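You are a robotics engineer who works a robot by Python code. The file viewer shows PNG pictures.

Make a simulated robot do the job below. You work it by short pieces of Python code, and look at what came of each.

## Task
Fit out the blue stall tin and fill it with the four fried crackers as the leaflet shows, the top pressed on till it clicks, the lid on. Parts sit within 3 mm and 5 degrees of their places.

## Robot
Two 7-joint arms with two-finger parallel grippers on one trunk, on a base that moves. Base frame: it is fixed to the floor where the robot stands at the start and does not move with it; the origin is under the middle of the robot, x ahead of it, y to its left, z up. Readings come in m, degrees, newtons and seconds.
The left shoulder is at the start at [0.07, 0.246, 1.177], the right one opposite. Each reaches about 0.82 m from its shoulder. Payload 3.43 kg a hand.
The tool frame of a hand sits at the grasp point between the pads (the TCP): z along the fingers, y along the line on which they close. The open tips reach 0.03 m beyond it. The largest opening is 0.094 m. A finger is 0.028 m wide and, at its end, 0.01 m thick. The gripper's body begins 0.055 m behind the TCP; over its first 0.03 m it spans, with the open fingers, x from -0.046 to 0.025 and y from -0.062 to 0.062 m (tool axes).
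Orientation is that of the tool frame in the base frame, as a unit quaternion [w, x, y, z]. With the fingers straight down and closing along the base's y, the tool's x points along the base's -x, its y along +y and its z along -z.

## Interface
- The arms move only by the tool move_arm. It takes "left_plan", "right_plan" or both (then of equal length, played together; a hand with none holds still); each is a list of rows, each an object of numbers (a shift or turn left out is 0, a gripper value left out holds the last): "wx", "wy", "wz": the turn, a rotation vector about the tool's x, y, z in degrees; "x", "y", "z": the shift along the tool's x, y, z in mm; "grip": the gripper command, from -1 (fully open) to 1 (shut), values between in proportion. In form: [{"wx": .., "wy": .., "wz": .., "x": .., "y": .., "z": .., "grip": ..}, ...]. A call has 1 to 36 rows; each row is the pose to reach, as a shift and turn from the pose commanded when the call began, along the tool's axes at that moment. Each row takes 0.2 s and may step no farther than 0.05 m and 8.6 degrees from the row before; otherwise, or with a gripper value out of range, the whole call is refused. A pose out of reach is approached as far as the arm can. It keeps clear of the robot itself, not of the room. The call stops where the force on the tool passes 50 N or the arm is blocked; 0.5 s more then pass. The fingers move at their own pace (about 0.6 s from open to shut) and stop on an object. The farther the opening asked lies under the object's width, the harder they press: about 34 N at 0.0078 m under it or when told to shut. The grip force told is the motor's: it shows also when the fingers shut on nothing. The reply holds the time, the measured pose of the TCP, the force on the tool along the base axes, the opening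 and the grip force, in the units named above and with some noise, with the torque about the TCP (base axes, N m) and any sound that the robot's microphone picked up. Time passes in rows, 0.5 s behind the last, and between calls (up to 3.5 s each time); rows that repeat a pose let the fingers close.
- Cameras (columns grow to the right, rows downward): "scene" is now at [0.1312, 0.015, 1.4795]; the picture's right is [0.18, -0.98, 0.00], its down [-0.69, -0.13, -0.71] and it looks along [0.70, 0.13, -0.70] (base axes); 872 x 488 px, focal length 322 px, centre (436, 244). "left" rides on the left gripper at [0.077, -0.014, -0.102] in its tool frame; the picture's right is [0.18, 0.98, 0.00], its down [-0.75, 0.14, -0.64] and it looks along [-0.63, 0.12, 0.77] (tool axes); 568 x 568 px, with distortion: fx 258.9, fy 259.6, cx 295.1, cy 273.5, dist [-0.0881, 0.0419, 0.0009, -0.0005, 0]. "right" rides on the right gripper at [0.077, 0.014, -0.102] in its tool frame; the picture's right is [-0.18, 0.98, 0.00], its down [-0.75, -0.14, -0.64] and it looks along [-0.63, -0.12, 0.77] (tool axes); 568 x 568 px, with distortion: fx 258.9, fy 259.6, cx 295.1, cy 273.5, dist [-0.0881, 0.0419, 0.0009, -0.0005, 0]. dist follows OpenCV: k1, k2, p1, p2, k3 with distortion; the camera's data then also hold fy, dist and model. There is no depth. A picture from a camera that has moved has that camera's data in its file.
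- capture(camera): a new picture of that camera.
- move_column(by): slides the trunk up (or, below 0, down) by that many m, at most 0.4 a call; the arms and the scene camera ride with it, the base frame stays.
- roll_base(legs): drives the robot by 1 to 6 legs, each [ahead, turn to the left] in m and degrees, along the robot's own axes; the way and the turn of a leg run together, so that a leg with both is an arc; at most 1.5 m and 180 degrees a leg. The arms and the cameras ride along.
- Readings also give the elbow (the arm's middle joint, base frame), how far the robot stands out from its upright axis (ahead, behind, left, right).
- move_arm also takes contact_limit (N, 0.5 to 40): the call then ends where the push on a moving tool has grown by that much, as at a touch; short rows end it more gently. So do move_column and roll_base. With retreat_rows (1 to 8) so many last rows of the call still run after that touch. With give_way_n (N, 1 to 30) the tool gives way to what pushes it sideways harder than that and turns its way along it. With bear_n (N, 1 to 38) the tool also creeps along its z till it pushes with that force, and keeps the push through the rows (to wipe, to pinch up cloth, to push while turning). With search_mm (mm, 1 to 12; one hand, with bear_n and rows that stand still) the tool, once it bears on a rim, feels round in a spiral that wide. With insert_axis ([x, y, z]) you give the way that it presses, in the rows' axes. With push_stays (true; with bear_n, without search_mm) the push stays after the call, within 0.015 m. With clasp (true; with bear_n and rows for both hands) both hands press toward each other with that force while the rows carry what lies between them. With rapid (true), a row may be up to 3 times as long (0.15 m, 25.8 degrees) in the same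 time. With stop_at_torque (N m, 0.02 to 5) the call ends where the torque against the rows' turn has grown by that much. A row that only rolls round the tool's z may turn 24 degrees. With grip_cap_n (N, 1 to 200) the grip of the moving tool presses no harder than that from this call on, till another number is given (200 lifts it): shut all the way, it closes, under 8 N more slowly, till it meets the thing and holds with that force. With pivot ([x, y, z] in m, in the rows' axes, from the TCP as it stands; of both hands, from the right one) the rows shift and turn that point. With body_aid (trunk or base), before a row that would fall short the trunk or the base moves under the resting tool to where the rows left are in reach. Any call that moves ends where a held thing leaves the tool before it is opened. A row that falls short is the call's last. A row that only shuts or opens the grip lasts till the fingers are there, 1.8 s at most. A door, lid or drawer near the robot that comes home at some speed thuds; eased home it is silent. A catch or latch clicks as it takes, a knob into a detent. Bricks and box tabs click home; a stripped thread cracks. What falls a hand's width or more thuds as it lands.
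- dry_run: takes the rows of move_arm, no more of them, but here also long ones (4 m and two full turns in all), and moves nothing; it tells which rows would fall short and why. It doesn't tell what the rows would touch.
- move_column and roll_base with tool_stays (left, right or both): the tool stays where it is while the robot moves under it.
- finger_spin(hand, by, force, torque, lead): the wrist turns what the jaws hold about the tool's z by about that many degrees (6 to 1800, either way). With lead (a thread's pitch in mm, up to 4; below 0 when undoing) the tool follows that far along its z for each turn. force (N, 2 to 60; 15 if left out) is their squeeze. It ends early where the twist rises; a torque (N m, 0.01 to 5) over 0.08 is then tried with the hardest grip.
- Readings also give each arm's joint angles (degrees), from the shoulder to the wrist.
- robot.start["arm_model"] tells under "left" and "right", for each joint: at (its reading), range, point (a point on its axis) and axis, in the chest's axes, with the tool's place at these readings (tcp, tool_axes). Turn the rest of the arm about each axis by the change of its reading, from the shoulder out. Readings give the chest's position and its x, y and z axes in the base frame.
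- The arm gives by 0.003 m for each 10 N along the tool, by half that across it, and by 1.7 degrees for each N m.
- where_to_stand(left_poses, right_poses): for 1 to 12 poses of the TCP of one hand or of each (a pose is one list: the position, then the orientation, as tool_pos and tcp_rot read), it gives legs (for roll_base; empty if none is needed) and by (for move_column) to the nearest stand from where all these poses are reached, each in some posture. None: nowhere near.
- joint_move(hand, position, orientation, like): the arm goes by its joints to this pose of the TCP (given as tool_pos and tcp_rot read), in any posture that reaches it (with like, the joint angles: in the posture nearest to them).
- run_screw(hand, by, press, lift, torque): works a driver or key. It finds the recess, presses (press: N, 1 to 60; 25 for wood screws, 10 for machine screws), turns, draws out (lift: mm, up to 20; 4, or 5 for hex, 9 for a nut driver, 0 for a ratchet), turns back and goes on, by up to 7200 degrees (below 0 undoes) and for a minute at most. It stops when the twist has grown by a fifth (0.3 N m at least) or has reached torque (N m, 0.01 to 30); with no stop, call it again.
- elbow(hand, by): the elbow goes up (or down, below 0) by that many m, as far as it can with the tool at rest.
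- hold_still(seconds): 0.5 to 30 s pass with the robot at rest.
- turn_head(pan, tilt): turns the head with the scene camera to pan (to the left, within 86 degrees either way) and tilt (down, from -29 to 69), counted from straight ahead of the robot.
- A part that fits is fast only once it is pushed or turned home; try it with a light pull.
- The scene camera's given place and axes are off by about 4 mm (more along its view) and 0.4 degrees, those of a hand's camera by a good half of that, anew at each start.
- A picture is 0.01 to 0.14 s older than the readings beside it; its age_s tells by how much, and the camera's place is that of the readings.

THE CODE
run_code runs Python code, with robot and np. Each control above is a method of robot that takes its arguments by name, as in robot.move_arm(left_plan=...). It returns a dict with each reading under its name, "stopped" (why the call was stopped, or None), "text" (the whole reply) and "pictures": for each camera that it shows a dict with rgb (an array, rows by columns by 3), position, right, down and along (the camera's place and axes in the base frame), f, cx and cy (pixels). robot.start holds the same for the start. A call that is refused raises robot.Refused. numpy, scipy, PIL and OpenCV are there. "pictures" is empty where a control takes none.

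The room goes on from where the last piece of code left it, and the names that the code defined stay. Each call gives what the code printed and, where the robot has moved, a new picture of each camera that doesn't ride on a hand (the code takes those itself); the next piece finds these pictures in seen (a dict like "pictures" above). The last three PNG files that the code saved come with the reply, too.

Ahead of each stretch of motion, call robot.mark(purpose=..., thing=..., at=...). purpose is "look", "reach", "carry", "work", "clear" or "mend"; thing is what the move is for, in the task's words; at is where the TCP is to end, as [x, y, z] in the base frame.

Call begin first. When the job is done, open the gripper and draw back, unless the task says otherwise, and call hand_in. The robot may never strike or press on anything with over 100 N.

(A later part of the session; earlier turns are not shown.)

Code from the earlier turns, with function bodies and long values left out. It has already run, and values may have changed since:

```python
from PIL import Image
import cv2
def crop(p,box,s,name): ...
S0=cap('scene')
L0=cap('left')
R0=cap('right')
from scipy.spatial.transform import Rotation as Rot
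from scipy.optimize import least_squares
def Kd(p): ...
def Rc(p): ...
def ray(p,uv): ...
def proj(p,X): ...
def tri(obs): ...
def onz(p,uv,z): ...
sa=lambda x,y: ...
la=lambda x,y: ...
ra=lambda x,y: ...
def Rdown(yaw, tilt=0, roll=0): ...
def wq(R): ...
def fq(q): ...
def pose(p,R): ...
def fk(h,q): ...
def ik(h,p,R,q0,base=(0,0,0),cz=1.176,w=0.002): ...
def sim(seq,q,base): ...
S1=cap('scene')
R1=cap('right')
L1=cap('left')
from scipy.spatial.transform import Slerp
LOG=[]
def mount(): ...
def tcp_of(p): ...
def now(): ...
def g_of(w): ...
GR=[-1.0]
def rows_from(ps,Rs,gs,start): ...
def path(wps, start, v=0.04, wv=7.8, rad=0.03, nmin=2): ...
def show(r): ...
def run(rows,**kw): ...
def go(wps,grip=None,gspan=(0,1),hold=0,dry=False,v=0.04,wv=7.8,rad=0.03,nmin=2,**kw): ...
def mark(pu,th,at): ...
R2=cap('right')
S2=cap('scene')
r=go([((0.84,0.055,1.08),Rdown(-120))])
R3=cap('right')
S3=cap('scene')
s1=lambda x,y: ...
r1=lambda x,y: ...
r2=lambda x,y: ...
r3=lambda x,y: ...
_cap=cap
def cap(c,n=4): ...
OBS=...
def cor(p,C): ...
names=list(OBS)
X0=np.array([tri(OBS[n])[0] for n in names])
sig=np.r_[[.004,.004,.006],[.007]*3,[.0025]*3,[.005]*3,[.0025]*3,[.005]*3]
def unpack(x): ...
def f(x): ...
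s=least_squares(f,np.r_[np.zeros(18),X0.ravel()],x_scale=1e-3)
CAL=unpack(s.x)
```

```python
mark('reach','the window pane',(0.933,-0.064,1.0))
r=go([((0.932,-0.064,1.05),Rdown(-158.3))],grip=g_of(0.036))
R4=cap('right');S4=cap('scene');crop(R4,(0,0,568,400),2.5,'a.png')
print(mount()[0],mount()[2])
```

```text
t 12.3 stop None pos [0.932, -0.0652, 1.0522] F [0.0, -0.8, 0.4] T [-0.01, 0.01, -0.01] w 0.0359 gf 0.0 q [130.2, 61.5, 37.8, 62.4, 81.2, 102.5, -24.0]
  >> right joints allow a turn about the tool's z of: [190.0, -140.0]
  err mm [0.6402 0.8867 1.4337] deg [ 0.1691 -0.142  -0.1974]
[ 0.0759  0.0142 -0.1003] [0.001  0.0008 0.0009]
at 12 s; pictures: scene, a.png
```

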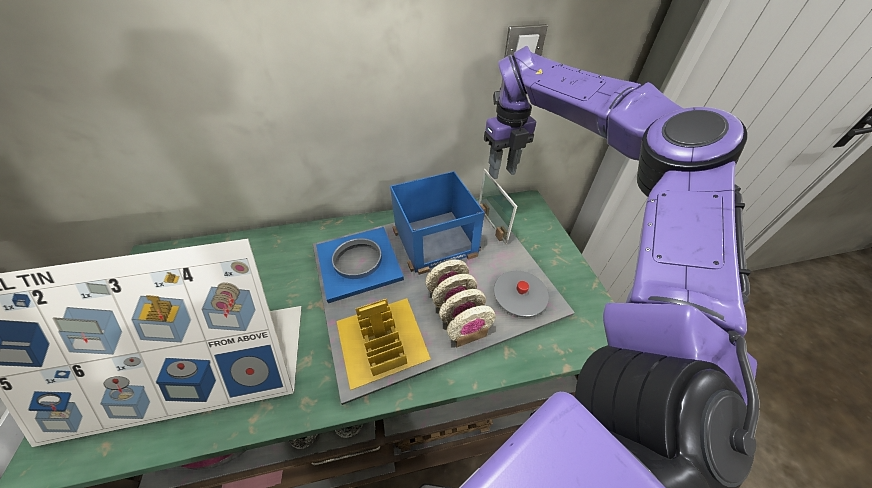

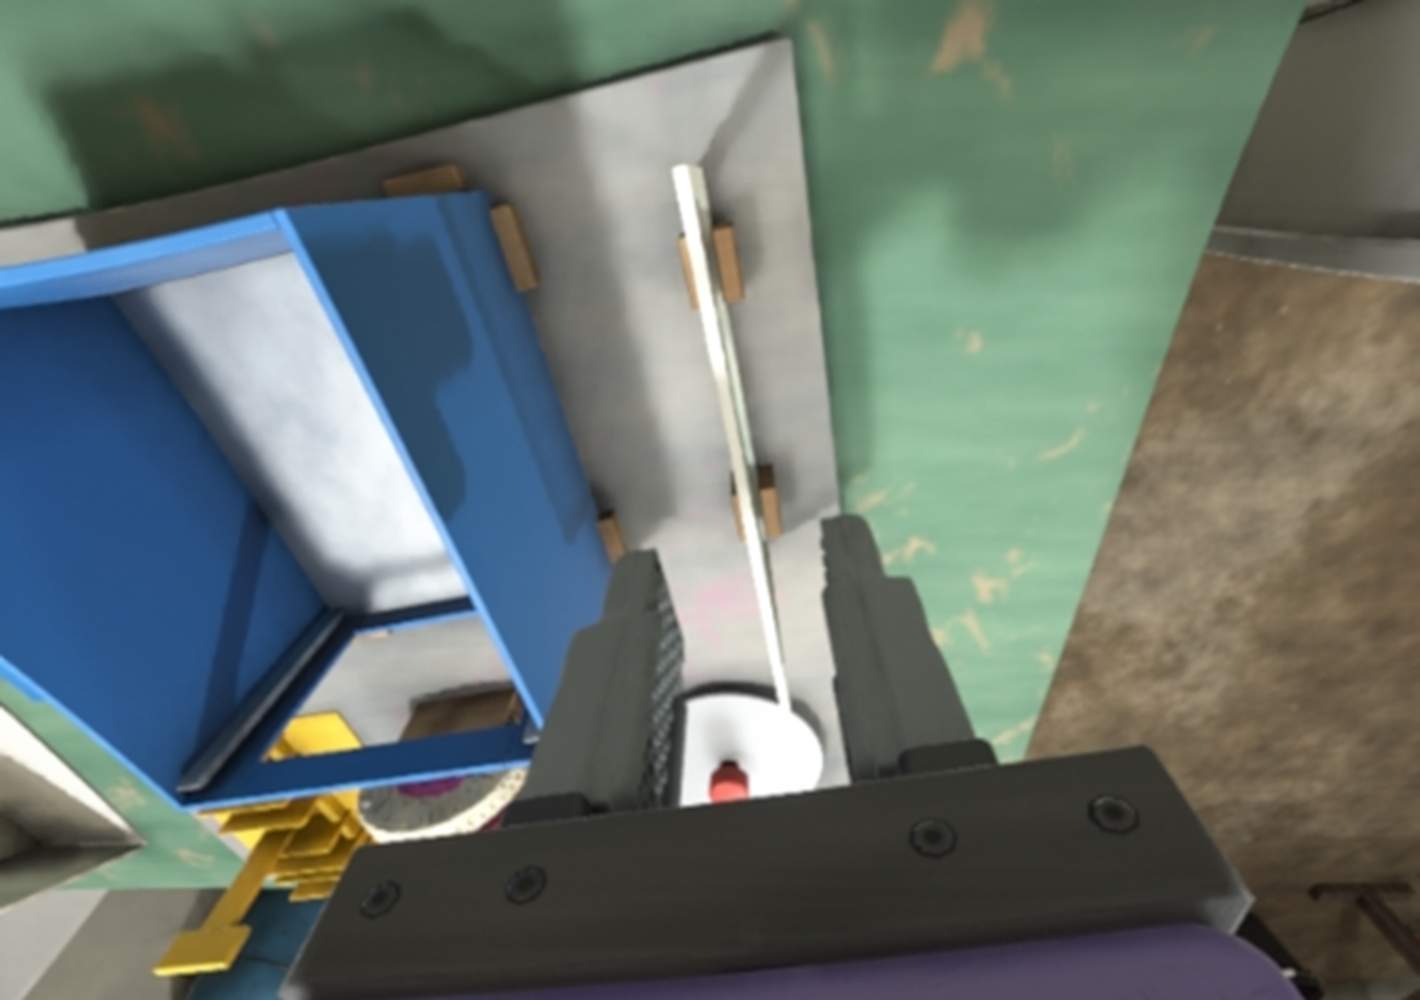

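```python
t,Rm,_=mount()
for p,q,c,C in LOG:
    R=fq(q);print(R.inv().apply(np.array(c)-p)*1000,np.degrees((R.inv()*Rot.from_matrix(C)*Rm.inv()).as_rotvec()))
print(Rm.as_matrix().T)
# rebuild the commanded chain
FULL=list(LOG)
C=(np.array([0.497,0.1897,1.2003]),Rdown(38.06));CH=[C]
for k,(img,T) in enumerate([(R1,((0.62,0.15,1.11),Rdown(-45))),(R2,((0.84,0.055,1.08),Rdown(-120))),(R3,((0.932,-0.064,1.05),Rdown(-158.3)))]):
    LOG[:]=FULL[:3+k];E=tcp_of(img)
    d=E[1].inv().apply(np.array(T[0])-E[0]);w=E[1].inv()*T[1]
    C=(C[0]+C[1].apply(d),C[1]*w);CH.append(C)
    p,q=FULL[3+k][:2]
    print('cmd',C[0],'read-cmd',(np.array(p)-C[0])*1000,np.degrees((fq(q)*C[1].inv()).as_rotvec()))
LOG[:]=FULL
for img,C in zip((R1,R2,R3,R4),CH):
    print(C[1].inv().apply(img['position']-C[0])*1000,np.degrees((C[1].inv()*Rot.from_matrix(Rc(img))*Rm.inv()).as_rotvec()))
for p in (S1,S2,S3,S4):print(p['position'],p['right'],p['along'])
for q,C in zip(([146.9,39.2,70.7,117.2,101.5,108.4,-144.8],[143.2,53.0,52.7,118.7,88.7,101.0,-74.2],[136.8,57.8,40.9,84.6,80.9,103.6,-39.0],[130.2,61.5,37.8,62.4,81.2,102.5,-24.0]),CH):
    t_,M,_=fk('right',q);Rb=Rot.from_euler('z',38.06,degrees=True);print(C[0]-Rb.apply(t_),np.degrees((Rb*Rot.from_matrix(M)*C[1].inv()).as_rotvec()))
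print(r['text'])
```

```text
[  74.4989   14.4    -100.6492] [-0.1667  0.0668  0.0874]
[  75.543    14.2713 -101.5749] [ 0.0921  0.1023 -0.0337]
[  75.5956   15.0437 -101.3474] [ 0.0586 -0.1518 -0.0336]
[ 77.1789  14.8766 -99.4084] [-0.0421  0.0135  0.0412]
[ 75.3893  13.9667 -99.3963] [-0.0684 -0.1125  0.0118]
[ 77.1199  12.6107 -99.644 ] [ 0.1264  0.0817 -0.0732]
[[-0.1837  0.983   0.0003]
 [-0.754  -0.1407 -0.6416]
 [-0.6306 -0.1181  0.767 ]]
cmd [0.6201 0.1501 1.1096] read-cmd [ 0.0906 -0.6186  1.1925] [ 0.1411  0.2625 -0.1316]
cmd [0.8412 0.0549 1.0814] read-cmd [-0.0827  0.7898  0.4218] [0.0075 0.2892 0.0992]
cmd [ 0.9326 -0.0648  1.0508] read-cmd [-0.6441 -0.4377  1.3848] [-0.0752  0.1873 -0.169 ]
[  75.6349   14.514  -101.4   ] [ 0.0212 -0.0435 -0.0398]
[  76.1471   14.8286 -100.9616] [0.044  0.2989 0.1728]
[ 76.295   13.8134 -99.5775] [ 0.1861 -0.2494 -0.0885]
[  76.6808   13.0054 -100.761 ] [ 0.1245 -0.12    0.0959]
[0.2832 0.0871 1.475 ] [ 0.0014 -1.      0.0001] [ 0.6691  0.0009 -0.7431]
[0.2832 0.0871 1.475 ] [ 0.0013 -1.      0.0001] [ 0.6691  0.0008 -0.7432]
[0.2833 0.087  1.475 ] [ 0.0013 -1.      0.    ] [ 0.669   0.0009 -0.7432]
[0.2834 0.087  1.475 ] [ 0.0013 -1.      0.    ] [ 0.669   0.0009 -0.7433]
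[0.164  0.0561 1.1756] [ 0.0681 -0.0802  0.0287]
[0.1635 0.0561 1.1757] [ 0.2026  0.1995 -0.085 ]
[0.1644 0.0559 1.1759] [-0.0472  0.2091  0.0511]
[0.1646 0.0563 1.1756] [ 0.0066  0.0998 -0.0058]
time_s: 12.3
left_tool_pos: [0.3351, 0.617, 1.1609]
left_tcp_rot: [0.0, -0.325, 0.946, 0.0]
left_force: [-1.0, 0.5, -0.5]
left_wrist_torque: [-0.02, 0.02, -0.01]
left_gripper_width: 0.0939
left_finger_force: 0.0
left_joint angles: [164.7, -2.8, -16.3, 97.9, 30.4, -80.8, 5.2]
left_elbow: [0.152, 0.3519, 1.4468]
right_tool_pos: [0.932, -0.0652, 1.0522]
right_tcp_rot: [0.0, 0.983, 0.186, 0.001]
right_force: [0.0, -0.8, 0.4]
right_wrist_torque: [-0.01, 0.01, -0.01]
right_gripper_width: 0.0359
right_finger_force: 0.0
right_joint angles: [130.2, 61.5, 37.8, 62.4, 81.2, 102.5, -24.0]
right_elbow: [0.6262, -0.2052, 1.2601]
right joints allow a turn about the tool's z of: [190.0, -140.0]
trunk travel left (down, up): [-0.757, 0.083]
robot x, y, heading: [0.1642, 0.0555, 37.9]
stands out: [0.627, 0.272, 0.398, 0.629]
chest position: [0.1639, 0.0561, 1.1772]
chest axes: [[0.7873, 0.6165, -0.0003], [-0.6165, 0.7873, 0.0002], [0.0003, 0.0, 1.0]]
head pan, tilt: [-38.0, 48.0]
at 12 s; pictures: none, as the robot has not moved
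```

```python
crop(R1,(170,185,440,300),5.5,'a.png');crop(R4,(225,190,385,330),8,'b.png');crop(R4,(250,50,320,130),12,'c.png')
```

```text
at 12 s; pictures: a.png, b.png, c.png
```

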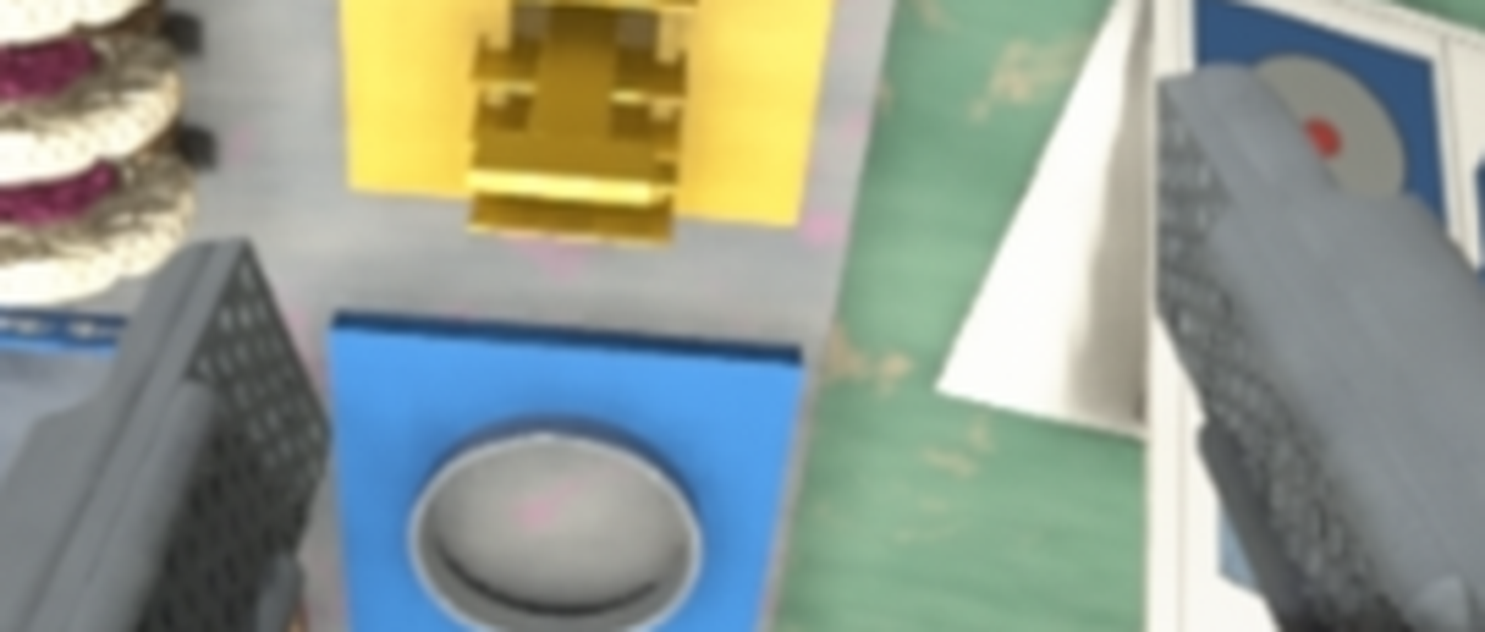

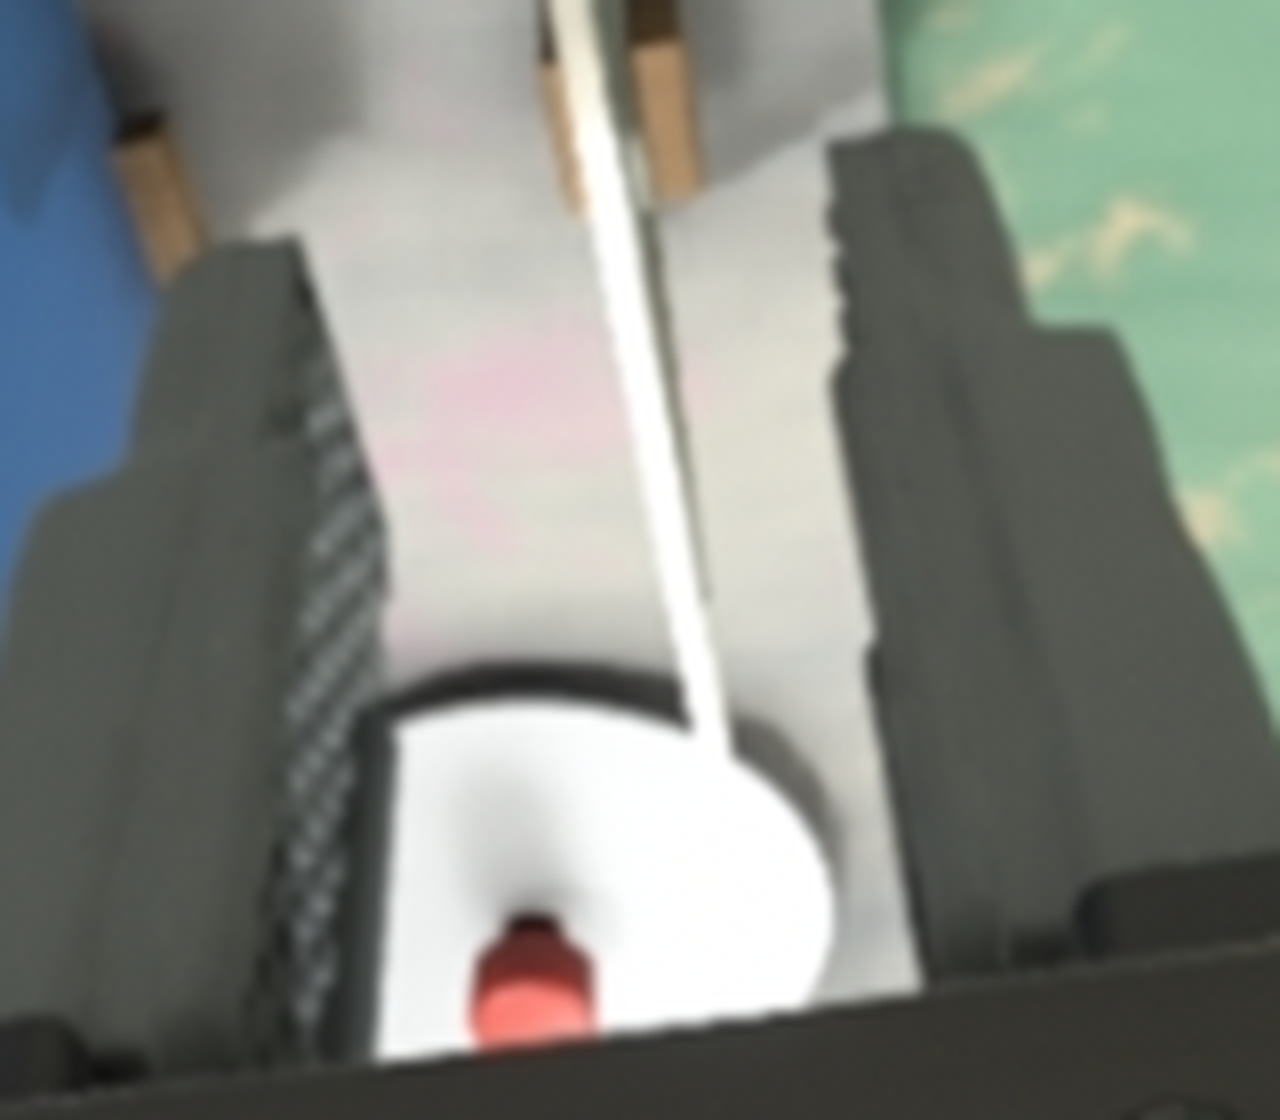

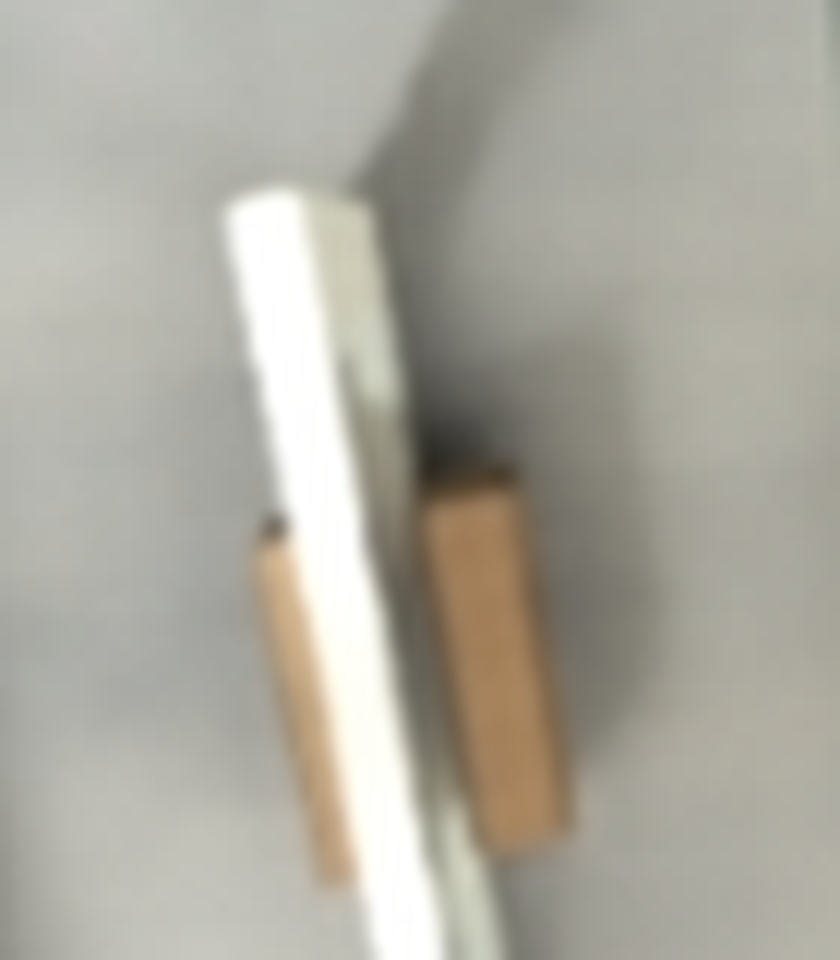

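```python
from scipy.ndimage import map_coordinates, gaussian_filter
import time
CHEST=np.array([0.1641,0.0561,1.1757]);RB=Rot.from_euler('z',38.06,degrees=True)
T_NOM=np.array([0.0762,0.0138,-0.1006]);R_NOM=mount()[1]
def fkpose(q):
    t_,M,_=fk('right',q);return CHEST+RB.apply(t_),RB*Rot.from_matrix(M)
def fuse(p,q):
    Rc_=Rot.from_matrix(Rc(p))*R_NOM.inv();pc=p['position']-Rc_.apply(T_NOM);pf,Rf=fkpose(q)
    if np.linalg.norm(pc-pf)>0.003: print('FK/cam differ',(pc-pf)*1000);pf=pc
    return 0.7*pf+0.3*pc,Rot.concatenate([Rc_,Rf]).mean()
for img,q in zip((R1,R2,R3,R4),([146.9,39.2,70.7,117.2,101.5,108.4,-144.8],[143.2,53.0,52.7,118.7,88.7,101.0,-74.2],[136.8,57.8,40.9,84.6,80.9,103.6,-39.0],[130.2,61.5,37.8,62.4,81.2,102.5,-24.0])):
    img['tcp']=fuse(img,q)
R0['tcp']=(np.array([0.3442,-0.0999,1.2006]),Rdown(0))
for p in (R0,R1,R2,R3):p['w']=0.0942
R4['w']=0.0359
IM=dict(S0=S0,S1=S1,S4=S4,L0=L0,R0=R0,R1=R1,R2=R2,R3=R3,R4=R4)
PAR={};PRI={}
def addp(n,v,s=None):
    PAR[n]=float(v)
    if s is not None: PRI[n]=(float(v),s)
def add6(n,st,sr):
    for i in range(6):addp(f'{n}{i}',0,st if i<3 else sr)
def g6(P,n): return np.array([P.get(f'{n}{i}',0.) for i in range(6)])
add6('scene',.005,.008);add6('right',.003,.006);add6('left',.003,.006)
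for n in ('R0','R1','R2','R3','R4'):add6(n+'_',.0004,.0012)
add6('S0_',.0005,.001)
def toolcam(P):
    c=g6(P,'right');return T_NOM+c[:3],R_NOM*Rot.from_rotvec(c[3:])
def mk(p,pos,M):
    q=dict(p);q['position']=pos;q['right'],q['down'],q['along']=M.T;return q
def tcpP(n,P):
    p=IM[n];d=g6(P,n+'_');return p['tcp'][0]+d[:3],Rot.from_rotvec(d[3:])*p['tcp'][1]
def cam(n,P=None):
    P=PAR if P is None else P
    if n=='tool':
        t,R=toolcam(P);return mk(R1,t,R.as_matrix())
    p=IM[n]
    if p['cam']=='right':
        t,R=toolcam(P);a,B=tcpP(n,P);return mk(p,a+B.apply(t),(B*R).as_matrix())
    c=g6(P,p['cam'])+g6(P,n+'_');R=Rc(p);return mk(p,p['position']+R@c[:3],R@Rot.from_rotvec(c[3:]).as_matrix())
for k,v in dict(Tx=.877,Ty=.094,Tth=.379,Ta=.0835,Tb=.0845,Tz=.985,Tw=.003,zb=.85,Px=.933,Py=-.064,Pth=.379,Pl=.08,Pz=.98,Pt=.002,
   Yx=.593,Yy=.202,Yth=.379,Ya=.075,Yb=.079,Yz=.852,Ox=.795,Oy=.283,Oth=.379,Oa=.089,Ob=.09,Oz=.863,Kx=.704,Ky=-.099,Kz=.883,
   Bx=.75,By=.09,Bth=.379,Ba=.2,Bb=.27,Fx=.013).items():addp(k,v)
addp('Fz',.03,.0007);addp('Fy',0,.0004);addp('Fx0',0,.0005)
def W(P,o,a,b,z):
    c,s=np.cos(P[o+'th']),np.sin(P[o+'th']);return np.array([P[o+'x']+c*a-s*b,P[o+'y']+s*a+c*b,z])
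def loc(X,o='T',P=None):
    P=PAR if P is None else P
    c,s=np.cos(P[o+'th']),np.sin(P[o+'th']);d=np.array(X)[:2]-[P[o+'x'],P[o+'y']];return np.array([c*d[0]+s*d[1],-s*d[0]+c*d[1],X[2]])
CN=dict(FL=(-1,1),FR=(-1,-1),BR=(1,-1),BL=(1,1))
def points(P):
    D={}
    for k,(i,j) in CN.items():
        D['T'+k]=W(P,'T',i*P['Ta'],j*P['Tb'],P['Tz']);D['I'+k]=W(P,'T',i*(P['Ta']-P['Tw']),j*(P['Tb']-P['Tw']),P['Tz'])
        D['U'+k]=W(P,'T',i*P['Ta'],j*P['Tb'],P['zb'])
        for o in 'YO':D[o+k]=W(P,o,i*P[o+'a'],j*P[o+'b'],P[o+'z'])
        D['B'+k]=W(P,'B',i*P['Ba'],j*P['Bb'],P['zb'])
        D['P'+k]=W(P,'P',i*P['Pl'],j*P['Pt'],P['Pz'])
    D['pF']=W(P,'P',-P['Pl'],0,P['Pz']);D['pB']=W(P,'P',P['Pl'],0,P['Pz']);D['knob']=np.array([P['Kx'],P['Ky'],P['Kz']])
    for k,w in (('o',.0942),('h',.0359)):
        for sx,nx in ((1,'n'),(-1,'f')):
            for sy,ny in ((1,'+'),(-1,'-')):D['F'+k+nx+ny]=np.array([P['Fx0']+sx*P['Fx'],sy*(w/2+P['Fy']),P['Fz']])
    return D
nm={id(v):k for k,v in IM.items()}
ren=dict(FL='TFL',FR='TFR',BR='TBR',BL='TBL',yBL='YBL',yBR='YBR',yFR='YFR',yFL='YFL',bFL='BFL',tFL='OFL',tBR='OBR')
PO=[(nm[id(p)],ren.get(n,n),np.array(uv),0.5) for n in OBS for p,uv in OBS[n]]
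for n,k,uv,s in [('R4','TBR',(285/2.5,209/2.5),.5),('R4','TFL',(185/2.5,810/2.5),.5),('R4','pB',(250+258/12,50+198/12),.5),('R4','BBR',(792/2.5,38/2.5),.7),('R3','BBR',(1252/2.5,259/2.5),.7),('R1','BFR',(4/2,195/2),.7),('R0','BFR',(549/2,567/2),.7),('R1','OFR',(170+329/5.5,185+328/5.5),.5),('R1','OBL',(614/2,620/2),.5),
   ('tool','Fon-',(170+246/5.5,185+236/5.5),.5),('tool','Fof-',(170+332/5.5,185+432/5.5),.7),('tool','Fon+',(170+1158/5.5,185+81/5.5),.5),('tool','Fof+',(170+1157/5.5,185+305/5.5),.7),
   ('tool','Fhn-',(225+299/8,190+236/8),.5),('tool','Fhf-',(225+388/8,190+535/8),1),('tool','Fhn+',(225+826/8,190+143/8),.5)]:PO.append((n,k,np.array(uv),s))
EO=[] # (image, ptA, ptB, uv array, sigma)
def undist(p,uv):
    K,d=Kd(p);uv=np.atleast_2d(uv);xd=(uv[:,0]-K[0,2])/K[0,0];yd=(uv[:,1]-K[1,2])/K[1,1];x,y=xd.copy(),yd.copy()
    for _ in range(40):
        r2=x*x+y*y;k=1+d[0]*r2+d[1]*r2*r2
        x,y=(xd-2*d[2]*x*y-d[3]*(r2+2*x*x))/k,(yd-d[2]*(r2+2*y*y)-2*d[3]*x*y)/k
    return np.stack([x,y,np.ones_like(x)],1)
def eres(c,A,B,nv):
    R=np.array([c['right'],c['down'],c['along']]);l=np.cross(R@(A-c['position']),R@(B-c['position']));return nv@l/np.hypot(l[0],l[1])*c['f']
def solve(keys=None,verbose=True):
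    keys=list(PAR) if keys is None else keys
    def f(x):
        P=dict(PAR);P.update(zip(keys,x));D=points(P);Cs={n:cam(n,P) for n in set([o[0] for o in PO]+[o[0] for o in EO])}
        res=[[(P[k]-v)/s for k,(v,s) in PRI.items()]]
        for n,k,uv,s in PO:res.append((proj(Cs[n],D[k])[0]-uv)/s)
        for n,a,b,nv,s in EO:res.append(eres(Cs[n],D[a],D[b],nv)/s)
        return np.concatenate(res)
    s=least_squares(f,[PAR[k] for k in keys],x_scale=1e-3,loss='soft_l1',f_scale=1.5,max_nfev=25);PAR.update(zip(keys,s.x))
    sd=np.sqrt(np.diag(np.linalg.pinv(s.jac.T@s.jac)))
    if verbose:print('  '.join(f"{k}={np.degrees(v):.2f}" if k.endswith('th') else f"{k}={v*1000:.1f}({e*1000:.1f})" for k,v,e in zip(keys,s.x,sd)),'rms',np.sqrt(np.mean(s.fun**2)))
t0=time.time();solve();print(time.time()-t0)
```

```text
code15:89: RuntimeWarning: invalid value encountered in sqrt
  sd=np.sqrt(np.diag(np.linalg.pinv(s.jac.T@s.jac)))
scene0=-2.0(2.7)  scene1=-1.5(2.8)  scene2=9.8(2.1)  scene3=12.2(3.7)  scene4=-3.0(3.6)  scene5=0.3(2.3)  right0=3.8(0.7)  right1=-1.6(0.2)  right2=-1.9(1.1)  right3=-0.9(1.7)  right4=1.5(1.2)  right5=5.4(1.5)  left0=0.9(1.6)  left1=0.1(2.0)  left2=-3.0(1.8)  left3=-4.6(3.9)  left4=3.9(3.2)  left5=-1.5(2.4)  R0_0=-0.2(0.4)  R0_1=0.0(0.4)  R0_2=0.1(0.4)  R0_3=-0.0(1.1)  R0_4=0.3(1.1)  R0_5=0.7(1.2)  R1_0=-0.0(0.4)  R1_1=-0.1(0.4)  R1_2=-0.2(0.4)  R1_3=0.1(1.1)  R1_4=1.0(1.2)  R1_5=-1.7(1.3)  R2_0=0.2(0.4)  R2_1=-0.1(0.3)  R2_2=0.0(0.4)  R2_3=-0.0(1.1)  R2_4=-0.6(1.1)  R2_5=-0.2(1.0)  R3_0=0.3(0.4)  R3_1=0.1(0.3)  R3_2=-0.1(0.4)  R3_3=-0.3(1.1)  R3_4=0.2(1.1)  R3_5=1.1(1.2)  R4_0=-0.2(0.4)  R4_1=0.1(0.4)  R4_2=0.2(0.4)  R4_3=0.5(1.2)  R4_4=0.4(1.2)  R4_5=-0.6(1.2)  S0_0=0.2(0.5)  S0_1=0.1(0.5)  S0_2=0.0(0.5)  S0_3=-0.1(0.8)  S0_4=0.7(0.8)  S0_5=0.1(1.0)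  Tx=876.9(0.5)  Ty=93.1(0.5)  Tth=21.70  Ta=84.3(0.3)  Tb=84.7(0.3)  Tz=989.5(1.1)  Tw=56.8(nan)  zb=847.9(1.5)  Px=933.7(0.8)  Py=-64.6(0.6)  Pth=21.69  Pl=80.4(0.5)  Pz=982.3(1.2)  Pt=-37.6(0.0)  Yx=594.0(0.6)  Yy=201.9(0.5)  Yth=21.65  Ya=75.8(0.3)  Yb=79.1(0.3)  Yz=852.1(1.3)  Ox=797.6(1.7)  Oy=283.0(0.9)  Oth=21.73  Oa=89.6(0.8)  Ob=89.3(0.7)  Oz=862.1(2.5)  Kx=704.1(0.6)  Ky=-101.2(0.7)  Kz=884.4(1.4)  Bx=760.5(0.5)  By=100.6(0.5)  Bth=21.59  Ba=209.2(0.6)  Bb=254.5(0.7)  Fx=13.5(0.2)  Fz=30.1(0.7)  Fy=0.8(0.3)  Fx0=0.2(0.5) rms 0.6279557491395519
4.029664039611816
at 12 s; pictures: none, as the robot has not moved
```

```python
addp('Tw',.003,.002);addp('Pt',.0018,.001)
def gmask(w):
    c=cam('tool');m=np.zeros((568,568),np.uint8)
    cv2.fillPoly(m,[np.array([(0,568),(0,480),(100,400),(115,340),(135,325),(455,280),(505,280),(525,345),(568,430),(568,568)],np.int32)],1)
    for s in (1,-1):
        X=[(x,s*(w/2+y),z) for x in(-.015,.015) for y,z in((0,.031),(.011,.031),(.018,0),(.026,-.055),(0,-.055))]
        cv2.fillConvexPoly(m,cv2.convexHull(proj(c,X).astype(np.int32)),1)
    return cv2.dilate(m,np.ones((7,7),np.uint8))
def find_edge(n,A,B,rng=1.8,t=(.04,.96),N=24,thr=8,c=None,pol=0):
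    p=IM[n];c=cam(n) if c is None else c;ts=np.linspace(*t,N)[:,None];X=A*(1-ts)+B*ts
    return find_pts(p,c,X,X+(B-A)*1e-3,rng,thr,pol)
def find_pts(p,c,X,X2,rng=1.8,thr=8,pol=0,idx=False):
    Xc=(X-c['position'])@Rc(c);ok=(Xc[:,2]>.02)&(np.hypot(Xc[:,0],Xc[:,1])<1.6*Xc[:,2])
    uv=proj(c,X);d=proj(c,X2)-uv;d/=np.linalg.norm(d,axis=1)[:,None];nr=np.stack([-d[:,1],d[:,0]],1)
    H,Wd=p['rgb'].shape[:2];ok&=(uv[:,0]>5)&(uv[:,1]>5)&(uv[:,0]<Wd-5)&(uv[:,1]<H-5)
    if p['cam']=='right' and 'mask' not in p:p['mask']=gmask(p['w'])
    if 'lin' not in p:
        from scipy.ndimage import spline_filter
        p['lin']=[spline_filter(gaussian_filter(255*(p['rgb'][...,k]/255.)**1.5,.5)) for k in range(3)]
    out=[];ii=[];ss=np.arange(-rng-.1,rng+.11,.1)
    for i in np.where(ok)[0]:
        if 'mask' in p and p['mask'][int(uv[i,1]),int(uv[i,0])]:continue
        q=uv[i]+ss[:,None]*nr[i]-.5
        v=np.array([map_coordinates(L,[q[:,1],q[:,0]],prefilter=False) for L in p['lin']]);gg=np.gradient(v,.1,axis=1)
        g=np.linalg.norm(gg,axis=0) if pol==0 else pol*gg.sum(0)/1.7
        j=g.argmax()
        if 1<j<len(ss)-2 and g[j]>thr:out.append(uv[i]+ss[j]*nr[i]);ii.append(i)
    return (np.array(out),np.array(ii)) if idx else np.array(out)
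def ring(o): return [(o+a,o+b) for a,b in (('FL','FR'),('FR','BR'),('BR','BL'),('BL','FL'))]
EL=dict(R0=ring('Y')[:1]+ring('Y')[3:],R1=ring('Y')+ring('O')+ring('T')[1:2]+ring('I')[:2],R2=ring('Y')+ring('O')+ring('T')[2:]+ring('I')[2:],R3=ring('T')+ring('I')+[('YFR','YBR'),('YBR','YBL'),('OFL','OFR'),('PFR','PBR')],R4=ring('T')+ring('I')+[('PFR','PBR'),('PFL','PBL')],L0=ring('Y')[:2]+ring('Y')[3:]+[('OFL','OBL')],S4=ring('Y')[:2]+ring('Y')[3:]+ring('O')+ring('T')[1:3],S0=ring('Y')[:2]+ring('Y')[3:]+ring('O')+ring('T')[1:3])
def remeasure(which=None):
    D=points(PAR);which=list(EL) if which is None else which;EO[:]=[e for e in EO if e[0] not in which]
    for n in which:
        for a,b in EL[n]:
            uv=find_edge(n,D[a],D[b],rng=1.5)
            if len(uv)>3:EO.append((n,a,b,undist(IM[n],uv),.5 if n[0]=='R' else .8))
for it in range(2):
    remeasure();solve(verbose=it==1)
D=points(PAR)
print([(n,a,b,len(nv),round(float(np.median(eres(cam(n),D[a],D[b],nv))),2)) for n,a,b,nv,s in EO])
from PIL import ImageDraw
def over(n,box,s,name,segs=(),pts=(),c=None,gain=1):
    p=IM[n];c=cam(n) if c is None else c;a=p['rgb'] if gain==1 else (255*(p['rgb']/255.)**(1/gain)).astype(np.uint8)
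    im=Image.fromarray(a).crop(box);im=im.resize((int(im.width*s),int(im.height*s)),Image.LANCZOS);d=ImageDraw.Draw(im)
    for sg in segs:
        sg=np.array(sg);X=np.concatenate([np.linspace(sg[i],sg[i+1],20 if len(sg)<8 else 2) for i in range(len(sg)-1)])
        Xc=(X-c['position'])@Rc(c);X=X[(Xc[:,2]>.01)&(np.hypot(Xc[:,0],Xc[:,1])<1.8*Xc[:,2])]
        if len(X)>1:d.line([tuple(x) for x in (proj(c,X)-box[:2])*s],fill=(255,0,0),width=1)
    for X in pts:
        x,y=(proj(c,X)[0]-box[:2])*s;d.ellipse((x-3,y-3,x+3,y+3),outline=(255,0,255))
    im.save(name)
segs=[(D[a],D[b]) for o in 'TIYOP' for a,b in ring(o)]
over('R3',(0,0,568,340),2.6,'a.png',segs);over('R4',(0,0,400,360),3.4,'b.png',segs+[(D['UBR'],D['UFR'])])
```

```text
scene0=-2.1(1.6)  scene1=-1.5(1.8)  scene2=8.0(1.4)  scene3=13.9(2.2)  scene4=-1.8(2.1)  scene5=-0.5(1.6)  right0=4.3(0.6)  right1=-1.6(0.2)  right2=-2.1(1.0)  right3=-2.4(1.1)  right4=1.7(1.1)  right5=5.9(1.3)  left0=1.7(1.4)  left1=1.2(1.8)  left2=-3.0(1.6)  left3=-3.7(3.5)  left4=3.0(3.0)  left5=-0.8(2.2)  R0_0=-0.1(0.4)  R0_1=-0.0(0.4)  R0_2=0.0(0.4)  R0_3=-0.3(1.0)  R0_4=0.4(1.1)  R0_5=-0.4(1.0)  R1_0=-0.0(0.3)  R1_1=-0.2(0.4)  R1_2=-0.2(0.4)  R1_3=0.4(1.0)  R1_4=0.7(1.1)  R1_5=-2.7(1.0)  R2_0=0.1(0.3)  R2_1=-0.0(0.3)  R2_2=0.4(0.3)  R2_3=0.7(1.1)  R2_4=-1.4(1.2)  R2_5=-0.0(0.9)  R3_0=0.4(0.3)  R3_1=0.3(0.3)  R3_2=-0.3(0.3)  R3_3=-0.9(1.2)  R3_4=-0.1(1.0)  R3_5=1.0(0.9)  R4_0=-0.3(0.4)  R4_1=-0.0(0.3)  R4_2=-0.0(0.3)  R4_3=3.9(1.8)  R4_4=0.4(1.1)  R4_5=0.6(1.0)  S0_0=0.0(0.4)  S0_1=0.1(0.4)  S0_2=0.0(0.5)  S0_3=-0.5(0.6)  S0_4=0.2(0.6)  S0_5=0.5(0.9)  Tx=876.9(0.4)  Ty=93.4(0.4)  Tth=21.53  Ta=84.5(0.2)  Tb=84.4(0.2)  Tz=990.4(1.0)  Tw=2.6(0.0)  zb=848.5(1.4)  Px=933.5(0.6)  Py=-64.3(0.4)  Pth=21.53  Pl=80.7(0.4)  Pz=982.6(1.1)  Pt=1.7(0.1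)  Yx=594.0(0.4)  Yy=201.9(0.4)  Yth=21.51  Ya=75.3(0.1)  Yb=79.3(0.1)  Yz=852.8(1.1)  Ox=795.9(0.5)  Oy=282.1(0.6)  Oth=21.53  Oa=89.3(0.2)  Ob=89.1(0.2)  Oz=865.7(1.1)  Kx=704.3(0.6)  Ky=-101.4(0.6)  Kz=884.5(1.3)  Bx=760.6(0.5)  By=100.8(0.5)  Bth=21.53  Ba=209.3(0.6)  Bb=254.1(0.7)  Fx=13.5(0.2)  Fz=30.2(0.7)  Fy=0.9(0.3)  Fx0=0.3(0.5) rms 0.6841822937320182
[('R0', 'YFL', 'YFR', 17, 0.01), ('R0', 'YBL', 'YFL', 24, 0.12), ('R1', 'YFL', 'YFR', 24, -0.13), ('R1', 'YFR', 'YBR', 24, 0.05), ('R1', 'YBR', 'YBL', 23, 0.21), ('R1', 'YBL', 'YFL', 24, 0.02), ('R1', 'OFL', 'OFR', 24, -0.01), ('R1', 'OFR', 'OBR', 11, 0.01), ('R1', 'OBL', 'OFL', 18, 0.02), ('R1', 'TFR', 'TBR', 14, -0.81), ('R1', 'IFL', 'IFR', 11, -0.1), ('R1', 'IFR', 'IBR', 13, 0.38), ('R2', 'YFL', 'YFR', 21, 0.0), ('R2', 'YFR', 'YBR', 24, 0.02), ('R2', 'YBR', 'YBL', 24, 0.34), ('R2', 'YBL', 'YFL', 7, -0.01), ('R2', 'OFL', 'OFR', 24, 0.02), ('R2', 'OFR', 'OBR', 17, -0.01), ('R2', 'OBR', 'OBL', 19, -0.07), ('R2', 'OBL', 'OFL', 17, -0.02), ('R3', 'TFL', 'TFR', 12, 0.27), ('R3', 'TFR', 'TBR', 22, 0.24), ('R3', 'TBR', 'TBL', 5, 0.29), ('R3', 'TBL', 'TFL', 14, -0.1), ('R3', 'IFL', 'IFR', 24, -0.11), ('R3', 'IFR', 'IBR', 21, -0.13), ('R3', 'IBR', 'IBL', 6, -0.23), ('R3', 'IBL', 'IFL', 15, 0.11), ('R3', 'YFR', 'YBR', 23, -0.03), ('R3', 'YBR', 'YBL', 22, -0.04), ('R3', 'OFL', 'OFR', 18, -0.0), ('R3', 'PFR', 'PBR', 13, -0.11), ('R4', 'TFL', 'TFR', 17, -1.44), ('R4', 'TFR', 'TBR', 19, 0.1), ('R4', 'TBR', 'TBL', 9, 0.26), ('R4', 'TBL', 'TFL', 11, -1.2), ('R4', 'IFL', 'IFR', 19, 0.46), ('R4', 'IFR', 'IBR', 19, -0.18), ('R4', 'IBR', 'IBL', 9, -0.08), ('R4', 'IBL', 'IFL', 11, 0.69), ('R4', 'PFR', 'PBR', 23, 0.07), ('R4', 'PFL', 'PBL', 24, -0.12), ('L0', 'YFL', 'YFR', 24, 0.02), ('L0', 'YFR', 'YBR', 17, 0.01), ('L0', 'YBL', 'YFL',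 24, -0.11), ('L0', 'OFL', 'OBL', 22, 0.06), ('S4', 'YFL', 'YFR', 24, 0.01), ('S4', 'YFR', 'YBR', 24, -0.05), ('S4', 'YBL', 'YFL', 24, 0.01), ('S4', 'OFL', 'OFR', 24, -0.08), ('S4', 'OFR', 'OBR', 24, 0.02), ('S4', 'OBR', 'OBL', 17, 0.03), ('S4', 'OBL', 'OFL', 24, 0.07), ('S4', 'TFR', 'TBR', 24, -0.25), ('S4', 'TBR', 'TBL', 24, -0.28), ('S0', 'YFL', 'YFR', 24, 0.0), ('S0', 'YFR', 'YBR', 24, 0.01), ('S0', 'YBL', 'YFL', 24, 0.0), ('S0', 'OFL', 'OFR', 24, 0.01), ('S0', 'OFR', 'OBR', 24, 0.03), ('S0', 'OBR', 'OBL', 22, 0.08), ('S0', 'OBL', 'OFL', 23, 0.02), ('S0', 'TFR', 'TBR', 23, -0.28), ('S0', 'TBR', 'TBL', 24, -0.17)]
at 12 s; pictures: a.png, b.png
```

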